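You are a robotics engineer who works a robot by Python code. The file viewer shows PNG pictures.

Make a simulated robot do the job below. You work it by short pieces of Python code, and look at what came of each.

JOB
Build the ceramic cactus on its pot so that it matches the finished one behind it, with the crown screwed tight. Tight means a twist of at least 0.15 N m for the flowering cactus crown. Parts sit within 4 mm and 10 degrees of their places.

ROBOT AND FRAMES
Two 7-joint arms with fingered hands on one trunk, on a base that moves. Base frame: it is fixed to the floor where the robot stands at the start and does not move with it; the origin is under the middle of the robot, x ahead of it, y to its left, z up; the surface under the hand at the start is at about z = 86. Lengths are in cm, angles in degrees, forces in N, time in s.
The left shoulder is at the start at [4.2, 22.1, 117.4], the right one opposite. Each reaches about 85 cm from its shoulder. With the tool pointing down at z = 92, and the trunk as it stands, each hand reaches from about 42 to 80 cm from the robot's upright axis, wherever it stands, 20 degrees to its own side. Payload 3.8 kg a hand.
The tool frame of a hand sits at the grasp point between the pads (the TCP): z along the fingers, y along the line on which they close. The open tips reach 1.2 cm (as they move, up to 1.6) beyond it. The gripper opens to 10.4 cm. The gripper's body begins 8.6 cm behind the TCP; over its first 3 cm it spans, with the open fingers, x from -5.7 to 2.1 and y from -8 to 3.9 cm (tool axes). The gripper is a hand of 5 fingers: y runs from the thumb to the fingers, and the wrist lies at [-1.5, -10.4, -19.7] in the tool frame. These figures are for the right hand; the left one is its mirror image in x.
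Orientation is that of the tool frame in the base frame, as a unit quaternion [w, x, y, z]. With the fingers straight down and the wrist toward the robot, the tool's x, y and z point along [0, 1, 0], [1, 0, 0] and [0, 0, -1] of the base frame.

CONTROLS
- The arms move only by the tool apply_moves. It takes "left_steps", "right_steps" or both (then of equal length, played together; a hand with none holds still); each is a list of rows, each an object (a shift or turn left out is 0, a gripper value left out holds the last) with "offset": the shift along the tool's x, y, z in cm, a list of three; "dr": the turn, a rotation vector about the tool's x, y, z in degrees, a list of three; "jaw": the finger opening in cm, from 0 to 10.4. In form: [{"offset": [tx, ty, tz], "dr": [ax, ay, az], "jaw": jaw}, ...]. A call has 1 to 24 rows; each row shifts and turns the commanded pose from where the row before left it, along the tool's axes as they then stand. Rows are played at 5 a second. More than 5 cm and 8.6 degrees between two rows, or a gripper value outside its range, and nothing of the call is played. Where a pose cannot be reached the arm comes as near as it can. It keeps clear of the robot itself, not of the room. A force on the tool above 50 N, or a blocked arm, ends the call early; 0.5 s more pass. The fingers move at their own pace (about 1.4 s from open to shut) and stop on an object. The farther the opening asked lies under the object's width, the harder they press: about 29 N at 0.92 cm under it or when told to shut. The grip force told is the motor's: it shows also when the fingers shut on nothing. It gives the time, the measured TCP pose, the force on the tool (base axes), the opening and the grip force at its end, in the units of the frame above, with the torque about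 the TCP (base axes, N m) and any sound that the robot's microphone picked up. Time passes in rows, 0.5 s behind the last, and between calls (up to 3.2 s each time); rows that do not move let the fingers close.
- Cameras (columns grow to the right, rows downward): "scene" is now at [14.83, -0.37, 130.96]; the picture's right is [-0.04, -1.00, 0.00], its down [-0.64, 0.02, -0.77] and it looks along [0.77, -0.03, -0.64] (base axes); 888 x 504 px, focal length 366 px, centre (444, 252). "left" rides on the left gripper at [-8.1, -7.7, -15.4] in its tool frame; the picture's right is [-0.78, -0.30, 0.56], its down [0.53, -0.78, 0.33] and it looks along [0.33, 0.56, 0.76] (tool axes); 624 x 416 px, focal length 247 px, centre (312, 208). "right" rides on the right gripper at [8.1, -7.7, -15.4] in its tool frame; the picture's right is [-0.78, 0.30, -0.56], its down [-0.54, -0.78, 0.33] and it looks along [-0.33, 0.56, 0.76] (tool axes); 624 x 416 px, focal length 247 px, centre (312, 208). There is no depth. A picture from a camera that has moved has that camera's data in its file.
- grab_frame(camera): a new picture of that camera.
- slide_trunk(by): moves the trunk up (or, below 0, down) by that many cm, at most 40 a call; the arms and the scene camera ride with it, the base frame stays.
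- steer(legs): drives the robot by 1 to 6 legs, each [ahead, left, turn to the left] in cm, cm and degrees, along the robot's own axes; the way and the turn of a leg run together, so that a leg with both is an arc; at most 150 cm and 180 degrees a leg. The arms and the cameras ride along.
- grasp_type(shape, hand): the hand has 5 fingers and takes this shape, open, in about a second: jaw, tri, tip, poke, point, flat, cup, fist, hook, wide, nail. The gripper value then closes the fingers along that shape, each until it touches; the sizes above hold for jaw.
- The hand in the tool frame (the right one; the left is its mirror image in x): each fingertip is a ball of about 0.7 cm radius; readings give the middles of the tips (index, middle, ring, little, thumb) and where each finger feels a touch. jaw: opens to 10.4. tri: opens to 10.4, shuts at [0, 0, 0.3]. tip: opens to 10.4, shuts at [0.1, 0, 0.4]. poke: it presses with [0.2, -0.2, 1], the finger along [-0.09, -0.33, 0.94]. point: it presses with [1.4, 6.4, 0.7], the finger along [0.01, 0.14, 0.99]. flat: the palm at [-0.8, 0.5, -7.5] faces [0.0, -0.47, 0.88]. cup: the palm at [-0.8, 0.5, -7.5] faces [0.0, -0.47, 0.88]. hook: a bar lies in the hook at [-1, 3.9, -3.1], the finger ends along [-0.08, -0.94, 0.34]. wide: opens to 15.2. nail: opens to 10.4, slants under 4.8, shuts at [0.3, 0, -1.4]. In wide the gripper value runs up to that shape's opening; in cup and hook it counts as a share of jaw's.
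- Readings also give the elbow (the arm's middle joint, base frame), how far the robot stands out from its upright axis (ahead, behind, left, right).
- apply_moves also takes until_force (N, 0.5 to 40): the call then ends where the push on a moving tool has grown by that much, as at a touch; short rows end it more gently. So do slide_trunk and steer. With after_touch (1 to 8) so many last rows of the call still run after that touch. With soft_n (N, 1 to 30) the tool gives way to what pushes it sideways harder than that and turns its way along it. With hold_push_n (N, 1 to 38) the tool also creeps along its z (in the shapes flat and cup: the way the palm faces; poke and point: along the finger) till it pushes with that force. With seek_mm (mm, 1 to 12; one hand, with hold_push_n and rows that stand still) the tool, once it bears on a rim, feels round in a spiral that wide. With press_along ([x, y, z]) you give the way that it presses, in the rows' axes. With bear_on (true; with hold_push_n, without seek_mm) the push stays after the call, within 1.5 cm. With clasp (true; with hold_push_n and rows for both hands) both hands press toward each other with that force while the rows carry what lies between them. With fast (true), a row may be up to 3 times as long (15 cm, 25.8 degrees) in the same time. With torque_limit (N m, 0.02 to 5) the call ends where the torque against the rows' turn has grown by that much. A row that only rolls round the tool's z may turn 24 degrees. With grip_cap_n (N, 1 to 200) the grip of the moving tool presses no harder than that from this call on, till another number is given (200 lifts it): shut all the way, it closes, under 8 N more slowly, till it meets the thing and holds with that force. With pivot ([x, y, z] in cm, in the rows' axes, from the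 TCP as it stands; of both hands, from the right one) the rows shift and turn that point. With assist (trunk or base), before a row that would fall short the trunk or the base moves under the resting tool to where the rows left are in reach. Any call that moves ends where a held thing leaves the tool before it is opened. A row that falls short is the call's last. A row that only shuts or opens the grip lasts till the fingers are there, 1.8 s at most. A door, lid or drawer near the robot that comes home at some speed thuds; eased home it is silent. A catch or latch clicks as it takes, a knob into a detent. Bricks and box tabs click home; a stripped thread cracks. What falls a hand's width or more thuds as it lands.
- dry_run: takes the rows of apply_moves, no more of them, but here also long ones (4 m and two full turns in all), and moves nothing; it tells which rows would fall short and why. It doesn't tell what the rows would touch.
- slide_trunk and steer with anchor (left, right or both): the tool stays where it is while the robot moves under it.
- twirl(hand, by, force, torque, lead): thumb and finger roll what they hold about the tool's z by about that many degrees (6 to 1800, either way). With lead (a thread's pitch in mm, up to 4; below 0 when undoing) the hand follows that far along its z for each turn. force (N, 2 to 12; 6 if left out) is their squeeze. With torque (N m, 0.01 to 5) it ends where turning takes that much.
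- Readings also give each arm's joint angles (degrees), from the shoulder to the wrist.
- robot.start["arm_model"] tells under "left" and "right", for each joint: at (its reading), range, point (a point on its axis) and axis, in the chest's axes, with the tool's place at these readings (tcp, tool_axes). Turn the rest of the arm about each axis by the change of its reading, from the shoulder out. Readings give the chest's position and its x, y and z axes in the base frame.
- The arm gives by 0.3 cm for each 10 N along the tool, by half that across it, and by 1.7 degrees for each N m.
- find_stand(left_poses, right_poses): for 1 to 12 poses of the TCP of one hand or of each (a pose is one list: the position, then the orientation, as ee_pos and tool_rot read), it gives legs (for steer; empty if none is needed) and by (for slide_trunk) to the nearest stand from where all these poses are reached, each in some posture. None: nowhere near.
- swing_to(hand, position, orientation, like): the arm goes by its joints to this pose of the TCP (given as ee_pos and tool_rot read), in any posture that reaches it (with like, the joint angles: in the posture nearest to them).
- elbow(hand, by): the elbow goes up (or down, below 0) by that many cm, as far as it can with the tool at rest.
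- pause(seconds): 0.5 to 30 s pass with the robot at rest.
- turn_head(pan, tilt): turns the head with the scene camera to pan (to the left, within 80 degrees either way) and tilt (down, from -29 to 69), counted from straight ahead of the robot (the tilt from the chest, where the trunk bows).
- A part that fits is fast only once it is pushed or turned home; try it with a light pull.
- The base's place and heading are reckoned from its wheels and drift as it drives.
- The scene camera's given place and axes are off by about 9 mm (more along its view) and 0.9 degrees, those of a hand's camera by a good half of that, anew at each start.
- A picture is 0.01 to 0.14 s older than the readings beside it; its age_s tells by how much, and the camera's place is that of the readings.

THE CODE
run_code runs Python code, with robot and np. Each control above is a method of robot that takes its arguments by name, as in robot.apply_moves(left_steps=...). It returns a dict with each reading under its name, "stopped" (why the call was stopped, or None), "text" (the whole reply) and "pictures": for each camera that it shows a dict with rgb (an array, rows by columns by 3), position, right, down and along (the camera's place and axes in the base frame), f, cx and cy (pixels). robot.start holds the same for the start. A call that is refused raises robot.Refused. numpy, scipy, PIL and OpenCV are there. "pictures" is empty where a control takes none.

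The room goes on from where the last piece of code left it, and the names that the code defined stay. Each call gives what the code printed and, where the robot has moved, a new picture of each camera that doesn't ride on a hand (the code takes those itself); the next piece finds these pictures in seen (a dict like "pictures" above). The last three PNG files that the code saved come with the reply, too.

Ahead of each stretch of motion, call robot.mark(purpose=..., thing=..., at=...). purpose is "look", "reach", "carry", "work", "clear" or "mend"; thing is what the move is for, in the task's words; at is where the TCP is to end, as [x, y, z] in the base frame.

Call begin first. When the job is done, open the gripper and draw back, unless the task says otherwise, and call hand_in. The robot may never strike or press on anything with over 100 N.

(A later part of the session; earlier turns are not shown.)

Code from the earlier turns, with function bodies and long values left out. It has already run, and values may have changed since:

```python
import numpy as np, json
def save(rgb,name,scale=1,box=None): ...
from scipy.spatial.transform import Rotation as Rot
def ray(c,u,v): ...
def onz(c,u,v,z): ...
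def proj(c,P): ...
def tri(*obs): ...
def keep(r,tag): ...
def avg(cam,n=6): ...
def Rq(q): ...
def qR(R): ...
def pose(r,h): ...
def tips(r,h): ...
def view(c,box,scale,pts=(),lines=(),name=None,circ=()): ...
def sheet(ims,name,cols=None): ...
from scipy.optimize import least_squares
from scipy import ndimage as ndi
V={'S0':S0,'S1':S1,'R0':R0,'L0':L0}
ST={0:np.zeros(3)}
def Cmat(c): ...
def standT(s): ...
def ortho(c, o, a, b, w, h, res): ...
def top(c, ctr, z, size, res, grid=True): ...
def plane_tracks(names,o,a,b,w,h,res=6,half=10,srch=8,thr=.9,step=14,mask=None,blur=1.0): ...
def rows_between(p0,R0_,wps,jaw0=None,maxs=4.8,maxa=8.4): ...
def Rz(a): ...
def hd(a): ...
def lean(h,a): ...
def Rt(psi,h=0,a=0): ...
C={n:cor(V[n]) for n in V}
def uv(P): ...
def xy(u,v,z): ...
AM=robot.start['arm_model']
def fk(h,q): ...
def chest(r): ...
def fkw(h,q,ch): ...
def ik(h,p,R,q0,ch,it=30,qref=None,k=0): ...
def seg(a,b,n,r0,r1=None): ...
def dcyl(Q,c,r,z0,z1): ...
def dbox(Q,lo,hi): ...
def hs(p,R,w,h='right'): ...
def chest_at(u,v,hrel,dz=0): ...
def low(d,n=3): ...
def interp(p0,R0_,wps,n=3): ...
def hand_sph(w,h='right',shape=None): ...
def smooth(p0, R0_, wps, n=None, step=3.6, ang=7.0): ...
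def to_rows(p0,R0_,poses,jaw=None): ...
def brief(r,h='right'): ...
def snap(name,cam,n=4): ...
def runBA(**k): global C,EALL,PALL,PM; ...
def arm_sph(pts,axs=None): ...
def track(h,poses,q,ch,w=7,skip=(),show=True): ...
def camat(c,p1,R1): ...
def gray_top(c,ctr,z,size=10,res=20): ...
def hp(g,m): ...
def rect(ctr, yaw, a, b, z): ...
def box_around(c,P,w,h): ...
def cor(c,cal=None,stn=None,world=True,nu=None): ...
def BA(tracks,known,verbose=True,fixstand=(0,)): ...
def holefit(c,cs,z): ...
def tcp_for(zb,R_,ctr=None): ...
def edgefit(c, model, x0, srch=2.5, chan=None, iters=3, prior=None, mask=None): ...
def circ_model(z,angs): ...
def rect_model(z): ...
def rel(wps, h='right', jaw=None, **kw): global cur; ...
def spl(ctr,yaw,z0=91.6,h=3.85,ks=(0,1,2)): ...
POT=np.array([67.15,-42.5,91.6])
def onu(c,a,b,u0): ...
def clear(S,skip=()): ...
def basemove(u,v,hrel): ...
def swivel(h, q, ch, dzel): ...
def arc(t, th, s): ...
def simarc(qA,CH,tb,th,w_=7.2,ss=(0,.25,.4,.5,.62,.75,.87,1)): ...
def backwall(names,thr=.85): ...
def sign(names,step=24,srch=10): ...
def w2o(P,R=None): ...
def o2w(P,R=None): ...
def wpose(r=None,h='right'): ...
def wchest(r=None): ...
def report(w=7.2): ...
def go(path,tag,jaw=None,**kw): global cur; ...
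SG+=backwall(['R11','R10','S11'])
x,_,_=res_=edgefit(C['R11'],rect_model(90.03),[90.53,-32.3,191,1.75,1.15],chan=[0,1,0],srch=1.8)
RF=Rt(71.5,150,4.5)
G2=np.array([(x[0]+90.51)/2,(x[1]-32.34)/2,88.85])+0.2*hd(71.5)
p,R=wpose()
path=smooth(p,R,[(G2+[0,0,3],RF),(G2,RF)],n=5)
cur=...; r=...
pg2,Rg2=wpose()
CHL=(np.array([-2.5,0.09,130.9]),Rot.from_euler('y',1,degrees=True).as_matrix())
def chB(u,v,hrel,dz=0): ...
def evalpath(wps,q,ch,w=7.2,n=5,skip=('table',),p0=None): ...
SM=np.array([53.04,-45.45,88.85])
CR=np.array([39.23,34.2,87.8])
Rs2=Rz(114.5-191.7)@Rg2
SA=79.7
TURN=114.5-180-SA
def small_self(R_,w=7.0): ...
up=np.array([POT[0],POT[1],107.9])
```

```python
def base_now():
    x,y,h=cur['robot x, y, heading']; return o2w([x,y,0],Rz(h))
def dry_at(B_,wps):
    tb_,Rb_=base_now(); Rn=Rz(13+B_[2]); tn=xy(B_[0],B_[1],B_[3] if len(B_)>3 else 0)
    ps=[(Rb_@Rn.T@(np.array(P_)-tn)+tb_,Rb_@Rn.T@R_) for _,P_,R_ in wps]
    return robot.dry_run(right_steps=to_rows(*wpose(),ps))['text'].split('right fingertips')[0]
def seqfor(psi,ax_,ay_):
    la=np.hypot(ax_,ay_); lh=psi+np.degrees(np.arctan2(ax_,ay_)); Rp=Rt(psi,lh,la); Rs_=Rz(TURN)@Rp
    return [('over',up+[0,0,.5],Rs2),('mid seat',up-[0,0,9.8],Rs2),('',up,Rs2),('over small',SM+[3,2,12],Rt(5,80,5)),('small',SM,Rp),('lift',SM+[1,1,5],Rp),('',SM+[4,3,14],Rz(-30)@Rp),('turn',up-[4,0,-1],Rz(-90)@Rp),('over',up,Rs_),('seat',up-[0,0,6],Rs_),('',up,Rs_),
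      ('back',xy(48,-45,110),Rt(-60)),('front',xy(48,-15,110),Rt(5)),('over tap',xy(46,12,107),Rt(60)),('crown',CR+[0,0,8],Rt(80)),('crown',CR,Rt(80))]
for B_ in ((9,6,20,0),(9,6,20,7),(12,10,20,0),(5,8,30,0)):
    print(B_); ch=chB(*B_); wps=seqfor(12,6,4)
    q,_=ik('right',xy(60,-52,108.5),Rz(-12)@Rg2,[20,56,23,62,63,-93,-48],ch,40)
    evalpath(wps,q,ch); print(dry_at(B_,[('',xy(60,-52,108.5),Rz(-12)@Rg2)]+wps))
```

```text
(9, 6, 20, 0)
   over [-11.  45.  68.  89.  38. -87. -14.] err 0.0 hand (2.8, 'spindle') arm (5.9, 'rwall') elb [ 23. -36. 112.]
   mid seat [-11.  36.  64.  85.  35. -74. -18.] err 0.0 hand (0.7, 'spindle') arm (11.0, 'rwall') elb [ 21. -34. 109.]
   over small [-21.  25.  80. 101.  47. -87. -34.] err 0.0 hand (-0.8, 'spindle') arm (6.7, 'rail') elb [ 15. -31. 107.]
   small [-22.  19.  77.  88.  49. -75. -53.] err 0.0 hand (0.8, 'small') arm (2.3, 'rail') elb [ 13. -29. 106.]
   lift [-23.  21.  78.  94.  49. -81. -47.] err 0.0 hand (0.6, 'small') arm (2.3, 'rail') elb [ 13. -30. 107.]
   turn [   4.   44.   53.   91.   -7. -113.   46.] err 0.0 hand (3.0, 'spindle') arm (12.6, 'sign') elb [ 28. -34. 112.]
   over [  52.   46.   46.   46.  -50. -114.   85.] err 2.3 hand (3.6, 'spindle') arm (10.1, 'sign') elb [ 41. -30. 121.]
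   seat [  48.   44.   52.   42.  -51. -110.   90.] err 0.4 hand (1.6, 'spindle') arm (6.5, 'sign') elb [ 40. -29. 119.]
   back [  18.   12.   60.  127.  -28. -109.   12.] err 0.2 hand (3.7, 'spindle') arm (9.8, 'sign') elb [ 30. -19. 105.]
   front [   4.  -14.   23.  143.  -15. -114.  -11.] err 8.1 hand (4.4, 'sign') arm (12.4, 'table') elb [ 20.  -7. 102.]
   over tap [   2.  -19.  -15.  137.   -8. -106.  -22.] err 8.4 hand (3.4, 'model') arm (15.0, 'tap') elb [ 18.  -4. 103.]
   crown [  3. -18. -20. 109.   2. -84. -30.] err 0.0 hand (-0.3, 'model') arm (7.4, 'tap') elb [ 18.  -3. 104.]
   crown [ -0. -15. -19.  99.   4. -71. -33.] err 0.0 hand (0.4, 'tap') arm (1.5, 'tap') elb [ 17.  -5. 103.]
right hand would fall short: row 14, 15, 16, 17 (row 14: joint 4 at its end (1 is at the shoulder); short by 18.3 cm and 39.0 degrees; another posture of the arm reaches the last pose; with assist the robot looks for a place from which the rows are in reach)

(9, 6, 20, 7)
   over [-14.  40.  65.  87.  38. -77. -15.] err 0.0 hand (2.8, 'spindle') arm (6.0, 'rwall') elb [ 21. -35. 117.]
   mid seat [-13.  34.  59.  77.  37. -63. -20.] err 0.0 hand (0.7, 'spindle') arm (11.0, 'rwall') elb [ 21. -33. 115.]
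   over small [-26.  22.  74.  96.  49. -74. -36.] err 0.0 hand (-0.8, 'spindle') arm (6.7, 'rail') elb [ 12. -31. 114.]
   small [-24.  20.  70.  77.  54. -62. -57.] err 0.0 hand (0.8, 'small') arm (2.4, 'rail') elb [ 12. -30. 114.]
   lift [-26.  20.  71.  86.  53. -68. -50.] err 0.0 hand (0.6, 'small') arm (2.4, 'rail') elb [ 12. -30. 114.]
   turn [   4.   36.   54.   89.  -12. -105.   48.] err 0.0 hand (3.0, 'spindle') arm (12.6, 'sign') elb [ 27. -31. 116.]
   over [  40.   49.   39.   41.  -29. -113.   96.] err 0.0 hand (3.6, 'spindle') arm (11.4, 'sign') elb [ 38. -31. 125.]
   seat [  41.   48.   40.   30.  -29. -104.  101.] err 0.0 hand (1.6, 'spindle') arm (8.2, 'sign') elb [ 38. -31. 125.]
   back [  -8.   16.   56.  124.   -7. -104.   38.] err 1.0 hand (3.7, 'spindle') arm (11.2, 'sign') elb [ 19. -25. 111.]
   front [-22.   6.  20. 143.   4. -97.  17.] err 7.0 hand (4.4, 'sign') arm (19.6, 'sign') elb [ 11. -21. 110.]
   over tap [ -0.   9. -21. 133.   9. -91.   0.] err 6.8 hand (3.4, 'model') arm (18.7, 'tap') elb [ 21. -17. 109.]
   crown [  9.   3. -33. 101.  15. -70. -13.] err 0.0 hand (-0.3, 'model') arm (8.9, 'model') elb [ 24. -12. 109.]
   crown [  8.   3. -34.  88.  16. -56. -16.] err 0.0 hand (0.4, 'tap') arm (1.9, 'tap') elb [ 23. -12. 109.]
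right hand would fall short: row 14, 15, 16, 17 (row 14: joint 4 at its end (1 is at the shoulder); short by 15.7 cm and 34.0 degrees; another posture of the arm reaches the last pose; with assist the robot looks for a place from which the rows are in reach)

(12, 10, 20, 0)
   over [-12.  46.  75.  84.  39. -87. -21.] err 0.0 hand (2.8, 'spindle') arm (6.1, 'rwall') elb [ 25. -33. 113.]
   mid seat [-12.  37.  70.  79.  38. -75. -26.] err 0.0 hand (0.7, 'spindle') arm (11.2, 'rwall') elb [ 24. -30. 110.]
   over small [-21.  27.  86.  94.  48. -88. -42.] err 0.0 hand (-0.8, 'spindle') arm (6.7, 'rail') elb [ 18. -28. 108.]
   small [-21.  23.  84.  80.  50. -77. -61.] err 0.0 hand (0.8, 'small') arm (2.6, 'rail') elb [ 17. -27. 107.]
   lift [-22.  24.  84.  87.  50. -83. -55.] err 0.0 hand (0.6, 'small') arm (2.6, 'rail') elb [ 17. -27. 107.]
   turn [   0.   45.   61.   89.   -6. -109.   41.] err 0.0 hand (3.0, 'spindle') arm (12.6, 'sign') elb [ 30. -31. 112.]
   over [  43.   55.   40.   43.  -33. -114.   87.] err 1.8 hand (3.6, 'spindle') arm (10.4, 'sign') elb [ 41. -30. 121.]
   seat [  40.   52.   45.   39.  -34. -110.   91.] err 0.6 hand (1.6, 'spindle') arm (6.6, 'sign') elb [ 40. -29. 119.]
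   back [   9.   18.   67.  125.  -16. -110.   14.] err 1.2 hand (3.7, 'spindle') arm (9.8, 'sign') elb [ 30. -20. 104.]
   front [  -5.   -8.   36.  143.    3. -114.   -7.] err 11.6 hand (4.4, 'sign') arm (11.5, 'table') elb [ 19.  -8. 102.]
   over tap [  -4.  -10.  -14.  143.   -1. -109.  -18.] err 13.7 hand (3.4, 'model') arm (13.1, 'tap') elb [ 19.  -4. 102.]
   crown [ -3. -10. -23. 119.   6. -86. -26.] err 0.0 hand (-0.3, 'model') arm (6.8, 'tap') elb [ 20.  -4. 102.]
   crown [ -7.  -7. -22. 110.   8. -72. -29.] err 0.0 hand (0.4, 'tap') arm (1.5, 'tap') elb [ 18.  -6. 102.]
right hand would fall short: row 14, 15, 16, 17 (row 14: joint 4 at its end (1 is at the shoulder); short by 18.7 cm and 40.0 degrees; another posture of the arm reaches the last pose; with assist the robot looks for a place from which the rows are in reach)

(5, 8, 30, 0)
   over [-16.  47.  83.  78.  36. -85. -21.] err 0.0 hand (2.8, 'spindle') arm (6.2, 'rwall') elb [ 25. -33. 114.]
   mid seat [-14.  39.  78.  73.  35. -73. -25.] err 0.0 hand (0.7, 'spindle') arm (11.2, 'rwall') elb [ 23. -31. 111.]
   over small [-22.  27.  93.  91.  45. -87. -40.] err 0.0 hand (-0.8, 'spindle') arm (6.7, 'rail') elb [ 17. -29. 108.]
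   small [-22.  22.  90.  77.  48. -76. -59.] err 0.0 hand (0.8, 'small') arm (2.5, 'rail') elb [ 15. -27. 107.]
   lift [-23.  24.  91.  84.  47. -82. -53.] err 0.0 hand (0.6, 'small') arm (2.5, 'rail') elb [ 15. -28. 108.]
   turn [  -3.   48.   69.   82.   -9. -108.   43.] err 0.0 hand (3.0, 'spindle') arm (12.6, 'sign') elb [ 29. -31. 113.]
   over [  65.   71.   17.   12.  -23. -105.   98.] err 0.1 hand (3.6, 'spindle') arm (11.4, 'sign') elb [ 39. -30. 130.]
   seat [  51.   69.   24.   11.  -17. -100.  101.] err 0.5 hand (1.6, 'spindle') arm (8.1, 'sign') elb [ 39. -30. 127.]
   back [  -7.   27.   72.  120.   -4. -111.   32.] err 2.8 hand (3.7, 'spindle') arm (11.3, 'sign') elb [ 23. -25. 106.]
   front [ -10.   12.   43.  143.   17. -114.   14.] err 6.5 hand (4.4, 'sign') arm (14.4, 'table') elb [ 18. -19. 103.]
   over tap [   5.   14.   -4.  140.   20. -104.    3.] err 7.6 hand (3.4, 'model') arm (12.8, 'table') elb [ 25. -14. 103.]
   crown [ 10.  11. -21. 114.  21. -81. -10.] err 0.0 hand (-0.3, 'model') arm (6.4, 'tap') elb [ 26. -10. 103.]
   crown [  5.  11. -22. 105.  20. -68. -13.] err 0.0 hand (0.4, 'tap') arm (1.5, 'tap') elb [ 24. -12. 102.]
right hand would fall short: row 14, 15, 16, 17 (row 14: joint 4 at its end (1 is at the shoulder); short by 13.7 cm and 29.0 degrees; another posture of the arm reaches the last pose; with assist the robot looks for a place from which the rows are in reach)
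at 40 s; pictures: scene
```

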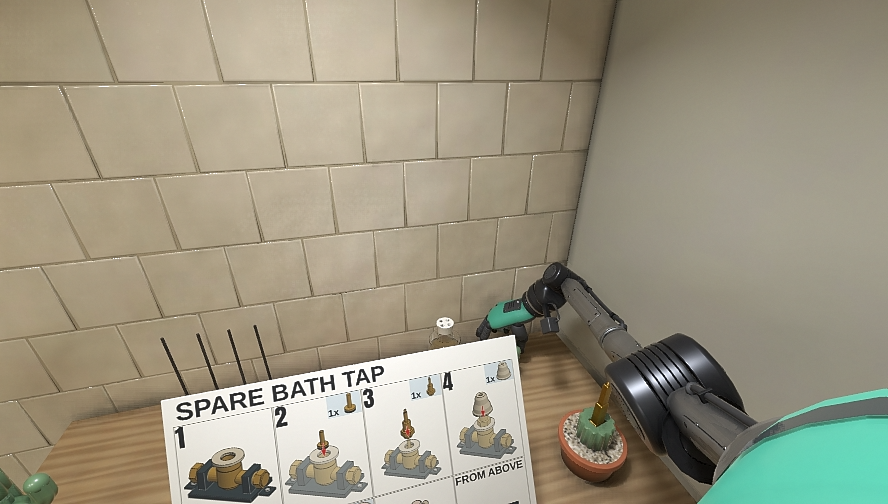

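```python
for B_ in ((9,-2,3,0),(9,2,2,0),(10,4,0,0),(10,4,0,7),(11,2,0,0)):
  for g in ((12,6,4),(18,8,6)):
    print(B_,g); ch=chB(*B_); wps=seqfor(*g)[:11]
    q,_=ik('right',xy(60,-52,108.5),Rz(-15)@Rg2,[42,46,-3,72,63,-93,-48],ch,40)
    evalpath([(n if n in('small','seat','over') else '',a,b) for n,a,b in wps],q,ch); print('  ',dry_at(B_,[('',xy(60,-52,108.5),Rz(-15)@Rg2)]+wps))
```

```text
(9, -2, 3, 0) (12, 6, 4)
   over [  6.  52.  24.  97.  40. -84.   9.] err 0.0 hand (2.9, 'spindle') arm (5.9, 'rwall') elb [ 17. -47. 114.]
   small [-26.  29.  41. 102.  48. -64. -27.] err 0.0 hand (0.8, 'small') arm (1.8, 'rail') elb [  3. -40. 108.]
   over [  66.   17.   39.   47.  -64. -114.   92.] err 7.1 hand (3.6, 'spindle') arm (10.9, 'sign') elb [ 38. -33. 121.]
   seat [  63.   15.   47.   43.  -67. -111.   96.] err 0.8 hand (1.6, 'spindle') arm (7.1, 'sign') elb [ 38. -32. 120.]
   every row is in reach

(9, -2, 3, 0) (18, 8, 6)
   over [  6.  52.  24.  97.  40. -84.   9.] err 0.0 hand (2.9, 'spindle') arm (5.9, 'rwall') elb [ 17. -47. 114.]
   small [-27.  32.  40. 102.  50. -65. -32.] err 0.0 hand (0.8, 'small') arm (1.8, 'rail') elb [  3. -41. 109.]
   over [  67.   53.  -45.   49.   40. -114.  121.] err 6.4 hand (3.5, 'spindle') arm (11.1, 'rail') elb [ 31. -45. 125.]
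   seat [  70.   55.  -65.   46.   57. -113.  127.] err 3.5 hand (1.5, 'spindle') arm (8.0, 'sign') elb [ 31. -45. 125.]
   every row is in reach

(9, 2, 2, 0) (12, 6, 4)
   over [  9.  55.  22.  89.  44. -80.   4.] err 0.0 hand (2.9, 'spindle') arm (6.0, 'rwall') elb [ 17. -44. 116.]
   small [-23.  34.  41.  94.  52. -63. -32.] err 0.0 hand (0.8, 'small') arm (1.8, 'rail') elb [  5. -38. 109.]
   over [  70.   33.    5.   28.  -25. -114.  104.] err 4.7 hand (3.6, 'spindle') arm (11.4, 'sign') elb [ 36. -35. 125.]
   seat [  69.   32.    9.   20.  -26. -110.  108.] err 1.4 hand (1.6, 'spindle') arm (8.3, 'sign') elb [ 36. -35. 124.]
   every row is in reach

(9, 2, 2, 0) (18, 8, 6)
   over [  9.  55.  22.  89.  44. -80.   4.] err 0.0 hand (2.9, 'spindle') arm (6.0, 'rwall') elb [ 17. -44. 116.]
   small [-23.  36.  40.  93.  54. -64. -37.] err 0.0 hand (0.8, 'small') arm (1.8, 'rail') elb [  5. -39. 109.]
   over [  68.   39.  -10.   33.   -5. -114.  101.] err 4.2 hand (3.5, 'spindle') arm (11.8, 'sign') elb [ 34. -37. 124.]
   seat [  64.   37.   -8.   27.   -5. -112.  104.] err 2.2 hand (1.5, 'spindle') arm (8.4, 'sign') elb [ 34. -36. 123.]
   every row is in reach

(10, 4, 0, 0) (12, 6, 4)
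   over [ 13.  56.  19.  86.  45. -79.   1.] err 0.0 hand (2.9, 'spindle') arm (6.1, 'rwall') elb [ 17. -43. 116.]
   small [-20.  36.  40.  90.  54. -63. -35.] err 0.0 hand (0.8, 'small') arm (1.9, 'rail') elb [  5. -37. 109.]
   over [  81.   34.   -4.   11.  -20. -110.  106.] err 3.2 hand (3.6, 'spindle') arm (11.3, 'sign') elb [ 36. -34. 130.]
   seat [  72.   33.   -2.   15.  -17. -106.  108.] err 0.5 hand (1.6, 'spindle') arm (8.0, 'sign') elb [ 36. -34. 126.]
   right hand would fall short: row 11 (row 11: the arm is stretched; short by 3.1 cm and 0.0 degrees; another posture of the arm reaches the last pose; with assist the robot looks for a place from which the rows are in reach)

(10, 4, 0, 0) (18, 8, 6)
   over [ 13.  56.  19.  86.  45. -79.   1.] err 0.0 hand (2.9, 'spindle') arm (6.1, 'rwall') elb [ 17. -43. 116.]
   small [-21.  38.  39.  89.  56. -64. -40.] err 0.0 hand (0.8, 'small') arm (1.9, 'rail') elb [  6. -37. 110.]
   over [  75.   37.  -11.   22.   -9. -114.  100.] err 2.7 hand (3.5, 'spindle') arm (11.8, 'sign') elb [ 35. -35. 127.]
   seat [  75.   34.  -11.   11.   -8. -103.  103.] err 0.1 hand (1.5, 'spindle') arm (8.3, 'sign') elb [ 36. -34. 127.]
   every row is in reach

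(10, 4, 0, 7) (12, 6, 4)
   over [  8.  52.  18.  83.  43. -70.   0.] err 0.0 hand (2.9, 'spindle') arm (6.2, 'rwall') elb [ 16. -42. 121.]
   small [-20.  38.  31.  79.  58. -51. -38.] err 0.0 hand (0.8, 'small') arm (1.9, 'rail') elb [  6. -37. 116.]
   over [  78.   33.   -1.    5.  -20. -101.  110.] err 0.6 hand (3.6, 'spindle') arm (11.3, 'sign') elb [ 36. -34. 135.]
   seat [ 72.  32.  -2.   5. -15. -95. 112.] err 1.6 hand (1.6, 'spindle') arm (7.4, 'sign') elb [ 36. -33. 132.]
   right hand would fall short: row 10, 11, 12 (row 10: the arm is stretched; short by 0.3 cm and 3.0 degrees; the last pose is in reach with the trunk moved by -5.0 cm; with assist the robot looks for a place from which the rows are in reach)

(10, 4, 0, 7) (18, 8, 6)
   over [  8.  52.  18.  83.  43. -70.   0.] err 0.0 hand (2.9, 'spindle') arm (6.2, 'rwall') elb [ 16. -42. 121.]
   small [-20.  40.  29.  79.  60. -52. -44.] err 0.0 hand (0.8, 'small') arm (1.9, 'rail') elb [  6. -38. 117.]
   over [  74.   34.   -4.   11.  -15. -102.  103.] err 0.2 hand (3.5, 'spindle') arm (11.7, 'sign') elb [ 36. -34. 134.]
   seat [  63.   33.   -2.   18.  -10. -100.  105.] err 1.2 hand (1.5, 'spindle') arm (7.7, 'sign') elb [ 35. -34. 129.]
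   right hand would fall short: row 11, 12 (row 11: the arm is stretched; short by 5.1 cm and 1.0 degrees; the last pose is in reach with the trunk moved by -5.0 cm; with assist the robot looks for a place from which the rows are in reach)

(11, 2, 0, 0) (12, 6, 4)
   over [  9.  54.  23.  92.  43. -81.   4.] err 0.0 hand (2.9, 'spindle') arm (6.0, 'rwall') elb [ 17. -44. 115.]
   small [-23.  33.  41.  96.  52. -64. -33.] err 0.0 hand (0.8, 'small') arm (1.8, 'rail') elb [  5. -37. 108.]
   over [  65.   29.   15.   39.  -35. -114.   98.] err 5.6 hand (3.6, 'spindle') arm (11.5, 'sign') elb [ 36. -35. 122.]
   seat [  63.   25.   27.   34.  -45. -112.  100.] err 2.5 hand (1.6, 'spindle') arm (7.5, 'sign') elb [ 37. -33. 121.]
   every row is in reach

(11, 2, 0, 0) (18, 8, 6)
   over [  9.  54.  23.  92.  43. -81.   4.] err 0.0 hand (2.9, 'spindle') arm (6.0, 'rwall') elb [ 17. -44. 115.]
   small [-23.  35.  40.  95.  54. -65. -38.] err 0.0 hand (0.8, 'small') arm (1.9, 'rail') elb [  5. -38. 109.]
   over [  63.   40.  -14.   42.    2. -114.  103.] err 5.5 hand (3.5, 'spindle') arm (11.9, 'sign') elb [ 34. -38. 123.]
   seat [  59.   40.  -16.   38.    7. -114.  107.] err 4.3 hand (1.5, 'spindle') arm (8.3, 'sign') elb [ 33. -38. 121.]
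   every row is in reach
at 40 s; pictures: scene
```

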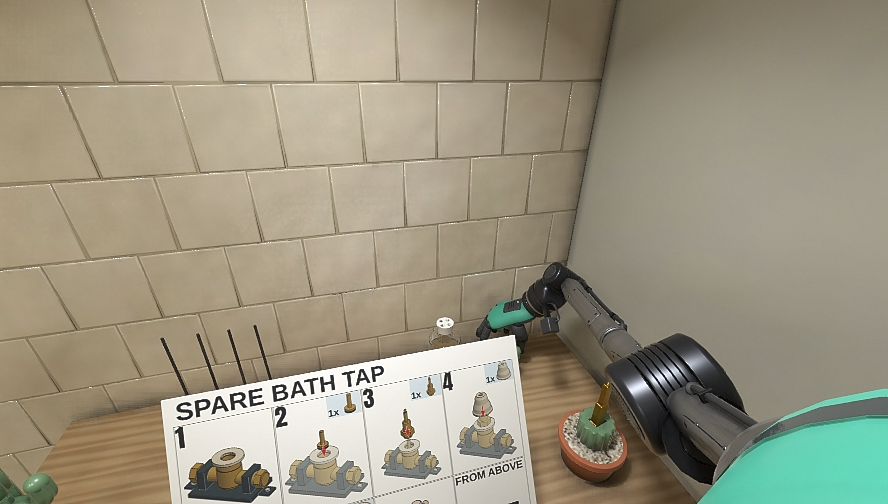

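```python
def part_sph(c,arm_h,big=True):
    # c: bottom centre (world)
    S=[np.r_[c+1.6*hd(a)+[0,0,z],1.05] for a in range(0,360,45) for z in (1.05,2.7)]
    L,H,r_=(5.9,7.6,1.2) if big else (5.55,4.85,1.0)
    S+=seg(c+2.6*hd(arm_h)+[0,0,1.9],c+L*hd(arm_h)+[0,0,1.9],4,r_)+seg(c+L*hd(arm_h)+[0,0,1.9],c+L*hd(arm_h)+[0,0,H],5,r_)
    return np.array(S)
PS=part_sph(np.array([90.52,-32.3,86.27]),191.7); PSt=np.c_[(PS[:,:3]-pg2)@Rg2,PS[:,3]]
def held(p,R): return np.c_[p+PSt[:,:3]@R.T,PSt[:,3]]
tb0,Rb0=base_now(); h0=np.degrees(np.arctan2(Rb0[1,0],Rb0[0,0])); print(uv(tb0),h0-13)
B_=(11,0,-3); th=13+B_[2]-h0; tl_=Rb0.T@(xy(B_[0],B_[1],0)-tb0)
H=xy(77,-52,108.8); RH=Rz(-30)@Rg2
path=smooth(pg2,Rg2,[(pg2+[-.2,0,3],Rg2),(pg2+[-2,-.3,11],Rz(-10)@Rg2),(H,RH)])
qs=track('right',path,cur['right_joint angles'],wchest(),5)
print([low(clear(held(*a)),1) for a in path])
ch0=wchest()
for s in np.linspace(.001,1,7):
    A,t,w=arc(tl_,th,s); A2=Rb0@A@Rb0.T; t2=tb0+Rb0@t-A2@tb0; ch=(A2@ch0[0]+t2,A2@ch0[1]); p1,R1,pts,axs=fkw('right',qs[-1],ch)
    pl_,Rl_,ptl,axl=fkw('left',cur['left_joint angles'],ch)
    print(round(s,2),uv(tb0+Rb0@t),uv(p1),low(clear(hs(p1,R1,5)),2),low(clear(arm_sph(pts,axs)),2),low(clear(held(p1,R1)),2),'L',low(clear(hs(pl_,Rl_,10.4,'left')),1))
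print('leg',w,th)
path2=smooth(p1,R1,[(up+[0,0,.5],Rs2)]); track('right',path2,qs[-1],ch,5); print([low(clear(held(*a)),2) for a in path2])
```

```text
[ 14.21 -19.1    0.  ] 17.144881051776245
[ 90.4  -32.09  90.19] q [ 43.  38.  -3.  36.  64. -71. -79.] err 0.0 elb [ 44. -52. 116.] [('bwall', 1.7), ('table', 2.7)] [('rwall', 4.1), ('spindle', 5.4)]
[ 90.13 -32.09  92.85] q [ 39.  40.  -1.  45.  64. -73. -72.] err 0.0 elb [ 43. -54. 115.] [('bwall', 1.9), ('bottle', 4.5)] [('rwall', 4.2), ('spindle', 6.0)]
[ 89.39 -32.2   96.18] q [ 33.  43.   1.  58.  64. -75. -61.] err 0.0 elb [ 41. -55. 114.] [('bwall', 2.7), ('bottle', 4.5)] [('rwall', 4.5), ('spindle', 7.0)]
[ 88.55 -32.36  99.41] q [ 29.  45.   3.  67.  63. -76. -52.] err 0.0 elb [ 40. -57. 114.] [('bwall', 3.5), ('bottle', 4.7)] [('rwall', 4.9), ('rail', 5.8)]
[ 87.92 -32.58 102.47] q [ 26.  47.   5.  75.  61. -77. -41.] err 0.0 elb [ 39. -58. 114.] [('bwall', 4.2), ('bottle', 5.9)] [('rail', 4.7), ('rwall', 5.5)]
[ 87.34 -32.88 105.42] q [ 24.  49.   7.  82.  59. -79. -31.] err 0.0 elb [ 38. -59. 115.] [('bwall', 5.0), ('bottle', 7.2)] [('rail', 4.0), ('rwall', 4.7)]
[ 86.92 -33.18 107.7 ] q [ 24.  50.   8.  86.  56. -81. -23.] err 0.0 elb [ 38. -59. 115.] [('bwall', 5.7), ('bottle', 8.7)] [('rail', 3.8), ('rwall', 4.2)]
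[ 86.72 -33.35 108.8 ] q [ 24.  51.   9.  87.  55. -82. -20.] err 0.0 elb [ 38. -59. 115.] [('bwall', 6.0), ('rwall', 9.3)] [('rail', 3.8), ('rwall', 4.0)]
[[('table', 1.3)], [('table', 4.0)], [('bwall', 6.7)], [('bottle', 7.3)], [('bottle', 7.5)], [('bottle', 8.1)], [('bottle', 9.0)], [('bwall', 9.6)]]
0.0 [ 14.21 -19.09   0.  ] [ 76.98 -52.   108.8 ] [('bwall', 6.0), ('rwall', 9.3)] [('rail', 3.8), ('rwall', 4.0)] [('bwall', 9.6), ('bottle', 9.7)] L [('model', 23.8)]
0.17 [ 13.21 -16.     0.  ] [ 73.95 -52.54 108.8 ] [('bwall', 9.2), ('rwall', 9.3)] [('rail', 1.6), ('rwall', 5.8)] [('sign', 9.4), ('bottle', 11.1)] L [('model', 23.6)]
0.33 [ 12.39 -12.86   0.  ] [ 70.89 -52.89 108.8 ] [('rwall', 9.5), ('sign', 9.8)] [('rail', 1.8), ('rwall', 7.2)] [('sign', 7.5), ('spindle', 11.0)] L [('model', 23.5)]
0.5 [11.76 -9.68  0.  ] [ 67.82 -53.06 108.8 ] [('spindle', 8.6), ('rwall', 9.8)] [('rail', 3.6), ('rwall', 7.6)] [('sign', 6.0), ('spindle', 9.0)] L [('model', 23.5)]
0.67 [11.32 -6.47  0.  ] [ 64.74 -53.06 108.8 ] [('spindle', 6.1), ('sign', 9.7)] [('rail', 5.7), ('rwall', 8.1)] [('sign', 5.3), ('spindle', 6.5)] L [('model', 23.5)]
0.83 [11.07 -3.24  0.  ] [ 61.67 -52.87 108.8 ] [('spindle', 4.3), ('sign', 8.4)] [('rail', 8.1), ('rwall', 8.9)] [('spindle', 4.0), ('sign', 4.8)] L [('model', 23.7)]
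1.0 [11.  0.  0.] [ 58.62 -52.51 108.8 ] [('spindle', 4.0), ('sign', 7.3)] [('rwall', 9.9), ('rail', 10.7)] [('spindle', 2.5), ('sign', 4.7)] L [('model', 24.0)]
leg [-0.84 19.45] -20.144881051776245
[ 68.77 -38.39 108.76] q [ 23.  51.   9.  88.  54. -82. -17.] err 0.0 elb [ 19. -46. 115.] [('spindle', 3.9), ('sign', 7.8)] [('rwall', 9.9), ('rail', 10.7)]
[ 68.44 -39.21 108.69] q [ 21.  51.  11.  90.  51. -81. -12.] err 0.0 elb [ 19. -46. 115.] [('spindle', 3.7), ('sign', 8.7)] [('rwall', 10.1), ('rail', 10.6)]
[ 68.04 -40.24 108.6 ] q [ 19.  51.  12.  91.  48. -81.  -6.] err 0.0 elb [ 18. -46. 115.] [('spindle', 3.5), ('sign', 9.9)] [('rwall', 10.3), ('rail', 10.5)]
[ 67.63 -41.27 108.51] q [ 17.  51.  13.  93.  44. -82.  -1.] err 0.0 elb [ 18. -46. 115.] [('spindle', 3.4), ('rwall', 9.2)] [('rwall', 10.5), ('rail', 10.5)]
[ 67.31 -42.09 108.44] q [ 16.  51.  14.  94.  42. -82.   4.] err 0.0 elb [ 17. -46. 115.] [('spindle', 3.5), ('rwall', 8.3)] [('rail', 10.5), ('rwall', 10.6)]
[ 67.15 -42.5  108.4 ] q [ 16.  51.  14.  94.  40. -83.   6.] err 0.0 elb [ 17. -46. 114.] [('spindle', 3.4), ('rwall', 7.8)] [('rail', 10.5), ('rwall', 10.7)]
[[('spindle', 2.2), ('sign', 4.9)], [('spindle', 1.6), ('sign', 5.3)], [('spindle', 1.3), ('sign', 5.9)], [('spindle', 1.2), ('sign', 6.5)], [('spindle', 1.2), ('sign', 7.0)], [('spindle', 1.2), ('sign', 7.3)]]
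at 40 s; pictures: none, as the robot has not moved
```

```python
def simback(q,ch0,tl_,th,show=True):
    worst=99
    for s in np.linspace(.001,1,9):
        A,t,w=arc(tl_,th,s); A2=Rb0@A@Rb0.T; t2=tb0+Rb0@t-A2@tb0; ch=(A2@ch0[0]+t2,A2@ch0[1]); p1,R1,pts,axs=fkw('right',q,ch)
        a,b,c_=low(clear(hs(p1,R1,5)),2),low(clear(arm_sph(pts,axs)),2),low(clear(held(p1,R1)),2); worst=min(worst,a[0][1],b[0][1],c_[0][1])
        if show: print(round(s,2),uv(tb0+Rb0@t),uv(p1),a,b,c_)
    print('leg',w,th,'worst',worst); return w,worst
B_=(11,0,-4.5); th=13+B_[2]-h0; tl_=Rb0.T@(xy(B_[0],B_[1],0)-tb0)
H=xy(79.5,-50,109.2); RH=Rz(-10)@Rg2
path=smooth(pg2,Rg2,[(pg2+[-.2,0,3],Rg2),(H,RH)])
qs=track('right',path,cur['right_joint angles'],wchest(),5)
print([low(clear(held(*a)),1) for a in path])
w,worst=simback(qs[-1],wchest(),tl_,th)
```

```text
[ 90.38 -32.09  90.12] q [ 43.  38.  -3.  36.  64. -70. -79.] err 0.0 elb [ 44. -52. 116.] [('bwall', 1.7), ('table', 2.6)] [('rwall', 4.1), ('spindle', 5.3)]
[ 90.2  -32.08  92.67] q [ 40.  40.  -2.  44.  64. -73. -74.] err 0.0 elb [ 43. -53. 115.] [('bwall', 1.9), ('bottle', 4.5)] [('rwall', 4.1), ('spindle', 6.1)]
[ 89.95 -32.01  95.85] q [ 37.  42.  -1.  52.  64. -76. -67.] err 0.0 elb [ 42. -54. 115.] [('bwall', 2.1), ('bottle', 4.4)] [('rwall', 4.3), ('spindle', 7.2)]
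[ 89.69 -31.85  99.04] q [ 36.  44.   0.  59.  64. -78. -60.] err 0.0 elb [ 42. -55. 115.] [('bwall', 2.3), ('bottle', 4.3)] [('rwall', 4.7), ('rail', 8.2)]
[ 89.41 -31.61 102.22] q [ 36.  45.   1.  64.  64. -81. -55.] err 0.0 elb [ 42. -56. 116.] [('bwall', 2.5), ('bottle', 5.0)] [('rwall', 5.1), ('rail', 7.9)]
[ 89.1  -31.3  105.39] q [ 36.  46.   1.  68.  63. -83. -49.] err 0.0 elb [ 42. -56. 116.] [('bwall', 2.7), ('bottle', 5.7)] [('rwall', 5.7), ('rail', 8.0)]
[ 88.85 -31.   107.93] q [ 38.  47.   1.  71.  63. -85. -45.] err 0.0 elb [ 42. -57. 117.] [('bwall', 2.9), ('bottle', 7.0)] [('rwall', 6.2), ('rail', 8.2)]
[ 88.71 -30.83 109.2 ] q [ 38.  48.   1.  72.  62. -86. -43.] err 0.0 elb [ 42. -57. 117.] [('bwall', 3.0), ('bottle', 7.8)] [('rwall', 6.4), ('rail', 8.4)]
[[('table', 1.2)], [('table', 3.8)], [('bwall', 6.1)], [('bwall', 6.3)], [('bwall', 6.5)], [('bottle', 6.6)], [('bwall', 7.0)], [('bwall', 7.1)]]
0.0 [ 14.21 -19.09   0.  ] [ 79.48 -50.01 109.2 ] [('bwall', 3.0), ('bottle', 7.8)] [('rwall', 6.4), ('rail', 8.4)] [('bwall', 7.1), ('bottle', 7.9)]
0.13 [ 13.41 -16.78   0.  ] [ 77.16 -50.75 109.2 ] [('bwall', 5.4), ('rwall', 8.1)] [('rwall', 6.0), ('rail', 6.6)] [('bottle', 8.8), ('bwall', 9.4)]
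0.25 [ 12.73 -14.45   0.  ] [ 74.8  -51.38 109.2 ] [('rwall', 7.8), ('bwall', 7.8)] [('rail', 5.3), ('rwall', 5.7)] [('sign', 9.9), ('bottle', 10.0)]
0.38 [ 12.16 -12.08   0.  ] [ 72.42 -51.9  109.2 ] [('rwall', 7.6), ('bwall', 10.2)] [('rail', 5.0), ('rwall', 5.5)] [('sign', 8.5), ('spindle', 11.3)]
0.5 [11.7  -9.69  0.  ] [ 70.02 -52.31 109.2 ] [('rwall', 7.6), ('spindle', 11.1)] [('rwall', 5.5), ('rail', 5.6)] [('sign', 7.4), ('spindle', 9.4)]
0.63 [11.35 -7.29  0.  ] [ 67.6  -52.61 109.2 ] [('rwall', 7.7), ('spindle', 8.8)] [('rwall', 5.6), ('rail', 6.9)] [('sign', 6.7), ('spindle', 7.8)]
0.75 [11.12 -4.86  0.  ] [ 65.16 -52.79 109.2 ] [('spindle', 6.7), ('rwall', 7.9)] [('rwall', 5.8), ('rail', 8.4)] [('sign', 6.5), ('spindle', 6.5)]
0.88 [11.   -2.43  0.  ] [ 62.73 -52.85 109.2 ] [('spindle', 5.0), ('sign', 7.7)] [('rwall', 6.2), ('rail', 10.0)] [('spindle', 5.1), ('sign', 6.3)]
1.0 [11. -0.  0.] [ 60.29 -52.8  109.2 ] [('spindle', 4.0), ('sign', 6.7)] [('rwall', 6.6), ('rail', 11.8)] [('spindle', 3.4), ('sign', 6.3)]
leg [-1.1  19.46] -21.644881051776245 worst 3.0
at 40 s; pictures: none, as the robot has not moved
```

```python
robot.mark(purpose='carry',thing='middle cactus segment with the big arm',at=[67.2,-42.5,98.1])
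r=go(path,'lift2')
snap('R14','right')
w,worst=simback(cur['right_joint angles'],wchest(),tl_,th,False)
ok=r['stopped'] is None and worst>2.3 and r['right_width']>3.5
if ok:
    r=keep(robot.steer(legs=[[float(w[0]),float(w[1]),float(th)]]),'steer3'); cur=r; brief(r)
    STAND=3; ST[3]=ST[2].copy()
    snap('S15','scene');snap('R15','right')
    t1=sign(['S15','R15','S7','R9']); t2=backwall(['S15','R15','S7','R7']); print(len(t1),len(t2)); SG+=t1+t2
    runBA(verbose=False); print(ST); report()
    save(V['R15']['rgb'],'r.png',2)
    sheet([view(V[n],(190,170,380,350),4.5) for n in ('R13','R15')],'a.png')
```

```text
stopped: None | t 42.5
{'ee_pos': [88.44, -30.69, 109.25], 'tool_rot': [0.035, 0.247, 0.968, -0.016], 'force': [0.4, -0.7, -3.4], 'torque': [-0.03, -0.03, -0.01], 'width': 3.95, 'grasp_force': 19.7, 'shape': 'tri', 'fingertips': [[0.99, 2.59, 0.42], [-0.82, 2.83, 0.46], [-2.52, -0.5, -6.45], [-3.66, -0.52, -7.13], [-0.02, -3.15, 0.35]], 'touch': [[0.76, 2.24, 0.52], [-0.77, 2.36, 0.46], None, None, [-0.1, -2.71, 0.34]], 'joint angles': [38.6, 47.4, 1.5, 72.3, 61.8, -86.7, -43.5], 'elbow': [53.53, -45.61, 116.57], "joints allow a turn about the tool's z of": [180.0, -50.0]}
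{'trunk travel left (down, up)': [-37.9, 7.7], 'robot x, y, heading': [17.77, -15.35, 30.2], 'stands out': [59.9, 38.4, 57.5, 58.9], 'chest position': [15.7, -17.15, 130.88], 'chest axes': [[0.8642, 0.5029, -0.0174], [-0.503, 0.8643, 0.0001], [0.0151, 0.0087, 0.9998]], 'head pan, tilt': [-33.0, 27.0]}
world tcp [ 88.8  -30.82 109.25] hand [('bwall', 2.9), ('bottle', 7.4), ('rwall', 8.5)] arm [('rwall', 6.4), ('rail', 8.5), ('spindle', 11.3)]
leg [-1.1  19.46] -21.644881051776245 worst 3.0
stopped: None | t 44.5
{'ee_pos': [70.63, -38.22, 109.02], 'tool_rot': [0.031, 0.423, 0.906, -0.02], 'force': [0.8, -0.1, -1.5], 'torque': [0.02, 0.0, 0.02], 'width': 3.93, 'grasp_force': 19.8, 'shape': 'tri', 'fingertips': [[0.99, 2.59, 0.42], [-0.82, 2.83, 0.46], [-2.52, -0.5, -6.45], [-3.66, -0.52, -7.13], [-0.02, -3.15, 0.35]], 'touch': [[0.66, 2.19, 0.56], [-0.76, 2.37, 0.37], None, None, [-0.16, -2.75, 0.3]], 'joint angles': [38.7, 47.4, 1.5, 72.2, 61.9, -86.7, -43.6], 'elbow': [32.57, -38.91, 116.93]}
{'trunk travel left (down, up)': [-37.9, 7.7], 'robot x, y, heading': [10.55, 1.94, 8.5], 'stands out': [59.9, 36.2, 57.2, 59.3], 'chest position': [7.79, 1.14, 130.88], 'chest axes': [[0.9884, 0.1512, -0.0174], [-0.1511, 0.9885, 0.0029], [0.0177, -0.0002, 0.9998]], 'head pan, tilt': [-33.0, 27.0]}
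33 28
tip [ 67.13 -42.38 104.63]; smallhole [ 53.04 -45.44  90.03]; smallball [ 54.04 -39.93  91.12]; signtr [ 68.04 -27.74 112.55]; signbr [ 53.56 -31.15  86.31]; basehole [40.79 -5.62 90.04]; signbl [44.14  9.89 86.37]; flower [39.23 34.21 91.1 ]; mflower [ 53.75  32.32 108.66]; mbig [ 52.49  37.78 103.08]; msmall [ 55.08  26.83 104.44]; farhole [ 90.42 -32.28  90.21]; farball [ 84.77 -33.46  94.11]; 
{0: array([0., 0., 0.]), 1: array([ 0.33, -0.18,  0.03]), 2: array([ 0.36, -0.11, -0.06]), 3: array([ 0.11,  0.07, -0.15])}
world tcp [ 70.74 -38.17 109.02] hand [('spindle', 3.4), ('sign', 7.0), ('rwall', 8.3)] arm [('rwall', 6.4), ('rail', 11.5), ('sign', 19.1)]
at 44 s; pictures: scene, r.png, a.png
```

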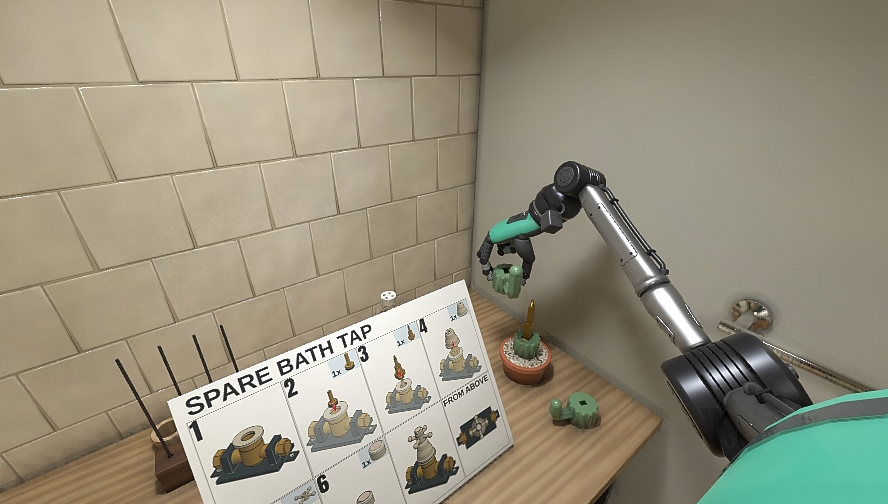

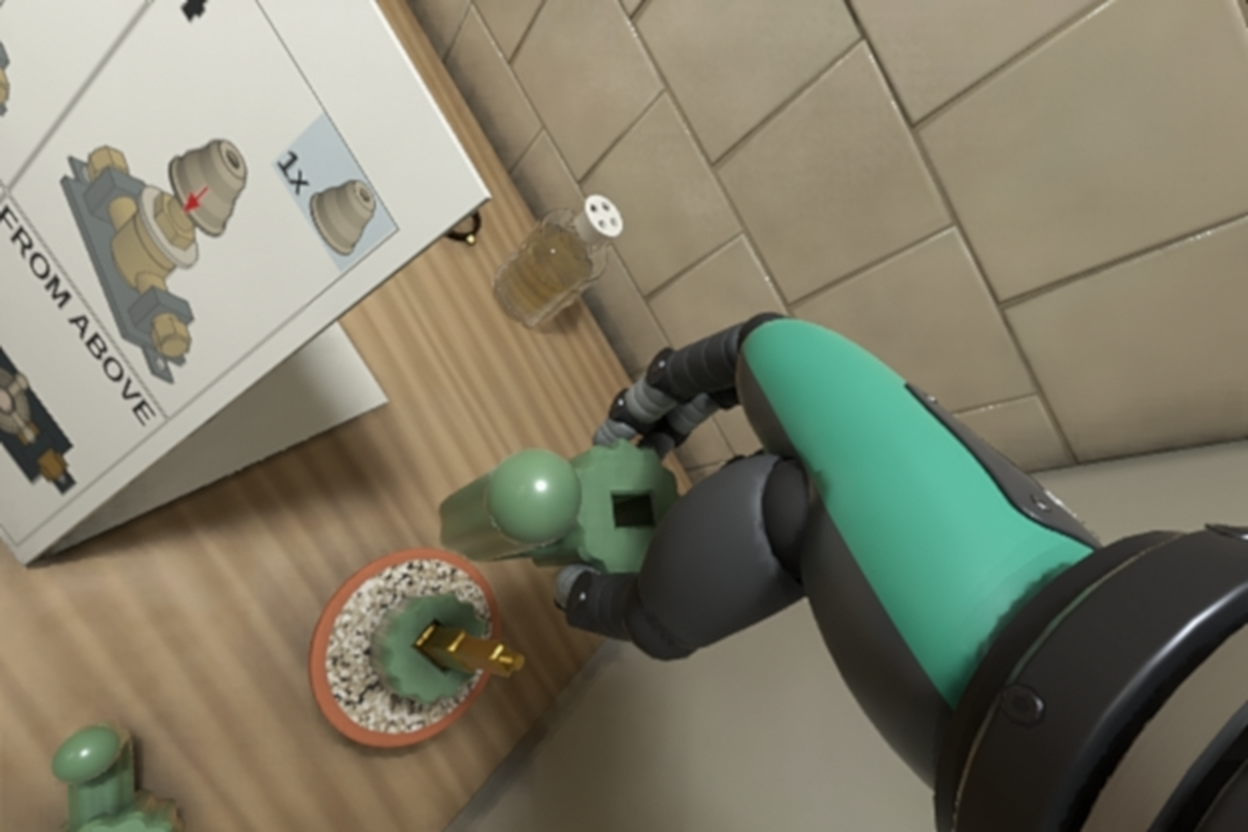

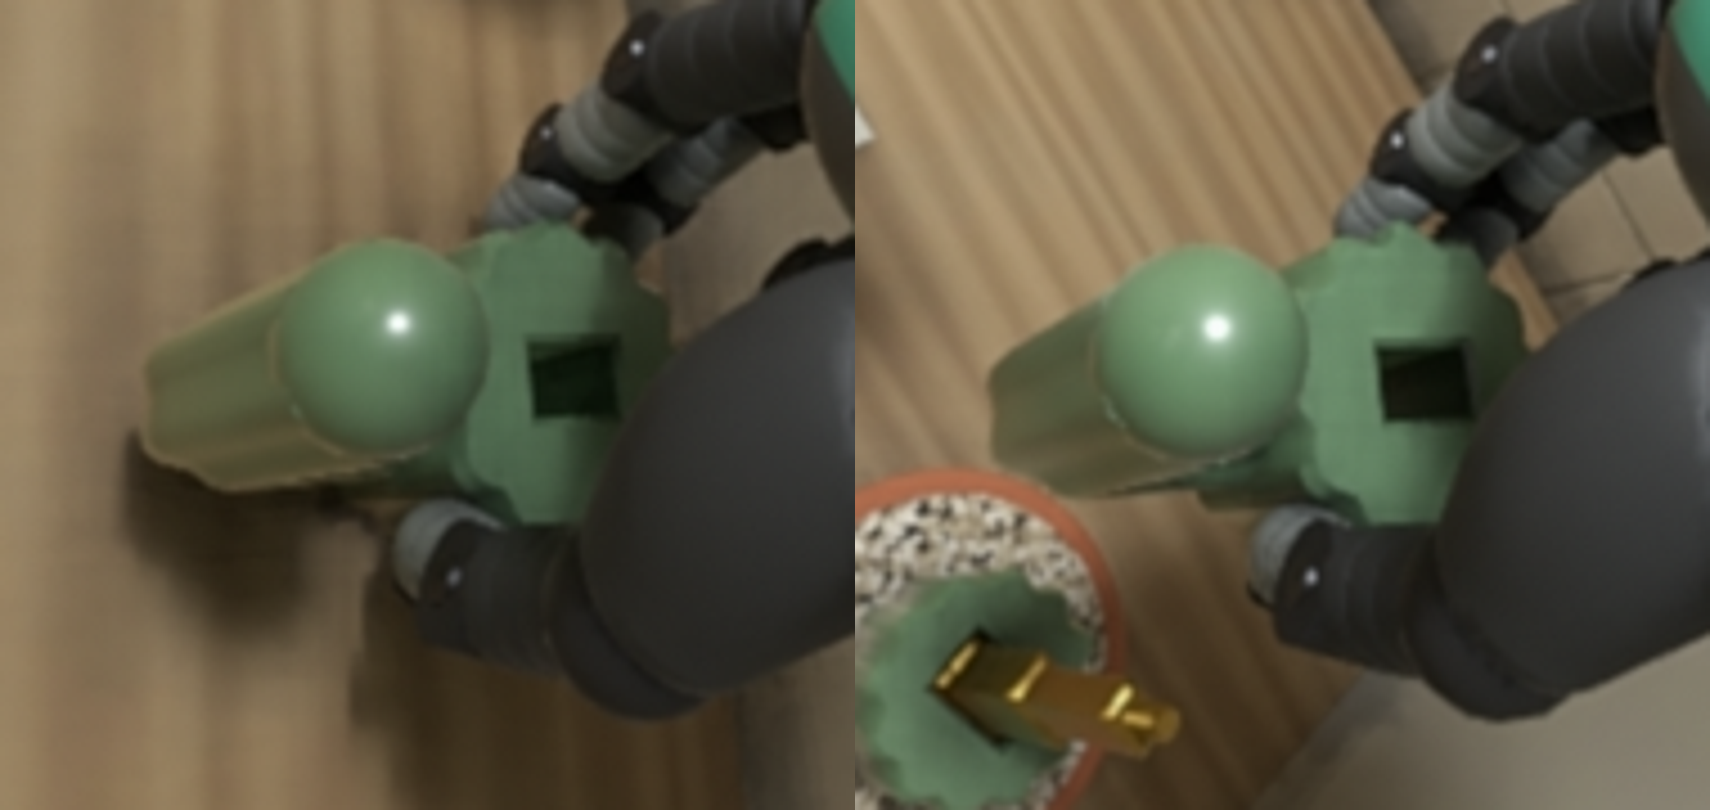

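```python
def ballfit(c,P0,r0,angs=range(0,360,6),srch=3,fixr=False):
    # returns the unit ray and angular radius of a ball's outline
    o=c['position']; d=(P0-o); D=np.linalg.norm(d); d/=D; a=np.cross(d,c['down']);a/=np.linalg.norm(a);b=np.cross(d,a)
    img=np.asarray(c['rgb']).astype(float); x=np.array([0,0,r0]); A=np.radians(list(angs)); N=np.cos(A)[:,None]*a+np.sin(A)[:,None]*b
    for it in range(3):
        s=np.arange(-srch,srch,.1)*D/c['f']; G=P0+x[0]*a+x[1]*b+(x[2]+s)[None,:,None]*N[:,None,:]; u=proj(c,G.reshape(-1,3)).reshape(len(A),-1,2)
        prof=np.stack([ndi.map_coordinates(img[...,k],[u[...,1]-.5,u[...,0]-.5],order=3) for k in range(3)],-1)
        g=np.linalg.norm(np.gradient(ndi.gaussian_filter1d(prof,3,axis=1),axis=1),axis=2); j=g.argmax(1); T=np.c_[x[0]+(x[2]+s[j])*np.cos(A),x[1]+(x[2]+s[j])*np.sin(A)]
        sol=least_squares(lambda y:(np.hypot(T[:,0]-y[0],T[:,1]-y[1])-y[2])/.015,x,loss='cauchy'); x=sol.x
    Pn=P0+x[0]*a+x[1]*b; return proj(c,Pn)[0],x[2]/D
for n in ('R12','R13','R14','R15'): C[n]=cor(V[n])
obs=[]
for n,uv0 in (('R10',(434/2,609/2)),('R11',(461/2,521/2)),('R12',(190+379/4.5,170+345/4.5)),('R4',(135+982/8,85+672/8))):
    u_,ar=ballfit(C[n],onz(C[n],*uv0,94.0),1.2,srch=2); obs.append((C[n],*u_)); print(n,u_,ar*np.linalg.norm(onz(C[n],*u_,94)-C[n]['position']))
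BALL,e_=tri(*obs); print(BALL,e_)
def incam(n,uv0,D):
    o,d=ray(C[n],*uv0); u_,ar=ballfit(C[n],o+d*D,1.2,srch=2.5); return u_,ar
D13=np.linalg.norm(BALL-C['R13']['position'])
b13=incam('R13',(190+383/4.5,170+345/4.5),D13); b14=incam('R14',(190+350/4.5,170+350/4.5),D13); b15=incam('R15',(190+348/4.5,170+350/4.5),D13); print(b13,b14,b15,D13)
x13,_,_=res_=edgefit(C['R13'],rect_model(90.03),[90.53,-32.3,191.7,1.75,1.17],chan=[0,1,0],srch=1.8);print(res_)
p13,R13=wpose(V['R13']['r']) if False else (pg2,Rg2)
def as13(n):  # picture n seen as if the hand stood where it gripped
    q=dict(C['R13']); q['rgb']=V[n]['rgb']; return q
for n in ('R14','R15'): print(n,edgefit(as13(n),rect_model(90.03),x13,chan=[0,1,0],srch=1.8))
sheet([view(as13(n),(210,205,340,290),6.5,lines=[rect(x13,x13[2],x13[3],x13[4],90.03)],circ=[(BALL,1.2)]) for n in ('R13','R15')],'a.png')
```

```text
R10 [217.9  304.64] 1.1820671622968075
R11 [231.22 260.52] 1.1072637504559208
R12 [274.4  246.78] 1.0850875807577958
R4 [257.8  169.36] 1.1387776246249621
[ 85.15 -33.46  93.66] [0.1, 0.12, 0.08, 0.12]
(array([275.26, 246.84]), np.float64(0.09416029337585421)) (array([267.22, 247.81]), np.float64(0.09430098961917867)) (array([267.46, 247.87]), np.float64(0.0927520282777385)) 11.90653138314555
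(array([ 90.72, -32.31, 191.59,   1.76,   1.18]), 0.09, 48)
R14 (array([ 90.65, -32.39, 192.77,   1.83,   1.16]), 0.1, 48)
R15 (array([ 90.66, -32.4 , 191.38,   1.83,   1.16]), 0.09, 48)
at 44 s; pictures: a.png
```

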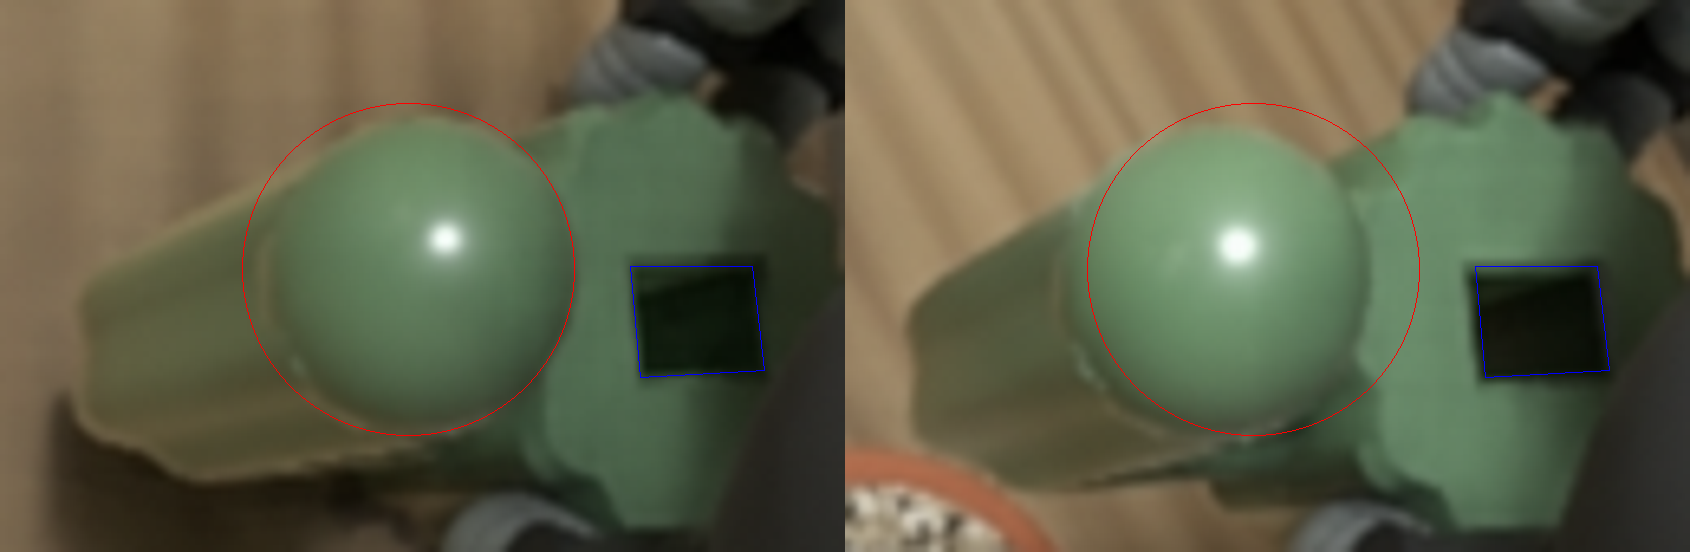

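```python
c13=C['R13']
ballP=onz(c13,*b13[0],93.7); holeP=np.array([x13[0],x13[1],90.03]); print(ballP,np.linalg.norm((ballP-holeP)[:2]),np.degrees(np.arctan2(*(ballP-holeP)[[1,0]])))
elbP=onz(c13,210+80/6.5,205+360/6.5,88.3); print('elb',elbP,np.linalg.norm((elbP-holeP)[:2]))
ctr=np.array([x13[0],x13[1],88.45])
x15=np.array([90.655,-32.395,192.0])
obsP=np.array([ballP,holeP,elbP]); obsU=np.array([(267.35,247.85),proj(c13,[x15[0],x15[1],90.03])[0],(210+(908-845)/6.5,205+372/6.5)])
def f(y):
    Q=(obsP-ctr)@Rot.from_rotvec(np.radians(y[:3])).as_matrix().T+ctr+y[3:]
    return np.r_[((proj(c13,Q)-obsU)/np.array([[.2,.2],[.3,.3],[.5,1.]])).ravel(),y[3:]/.06,y[:3]/np.array([3,3,1.])]
s=least_squares(f,np.zeros(6)); print(s.x,s.fun)
Dr=Rot.from_rotvec(np.radians(s.x[:3])).as_matrix()
# part frame: origin bottom centre, x along the arm, z up
Rpart=Dr@Rz(191.7); opart=Dr@(np.array([x13[0],x13[1],86.25])-ctr)+ctr+s.x[3:]
PH=(Rg2.T@(opart-pg2),Rg2.T@Rpart); print('part in hand',PH[0],'axis',PH[1][:,2])
sheet([top(C['R15'],POT,z,5,120) for z in (95.45,99.25,103.05,104.55)],'b.png',2)
```

```text
[ 85.26 -33.46  93.7 ] 5.584019046589897 -168.13975377484135
elb [ 84.63 -33.57  88.3 ] 6.21664926579768
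[-0.02 -2.75 -0.15 -0.03 -0.08  0.02] [-0.    0.07 -0.75 -0.4   1.22 -0.33 -0.52 -1.37  0.41 -0.01 -0.92 -0.15]
part in hand [-0.23 -0.16  2.59] axis [-0.03 -0.03 -1.  ]
at 44 s; pictures: b.png
```

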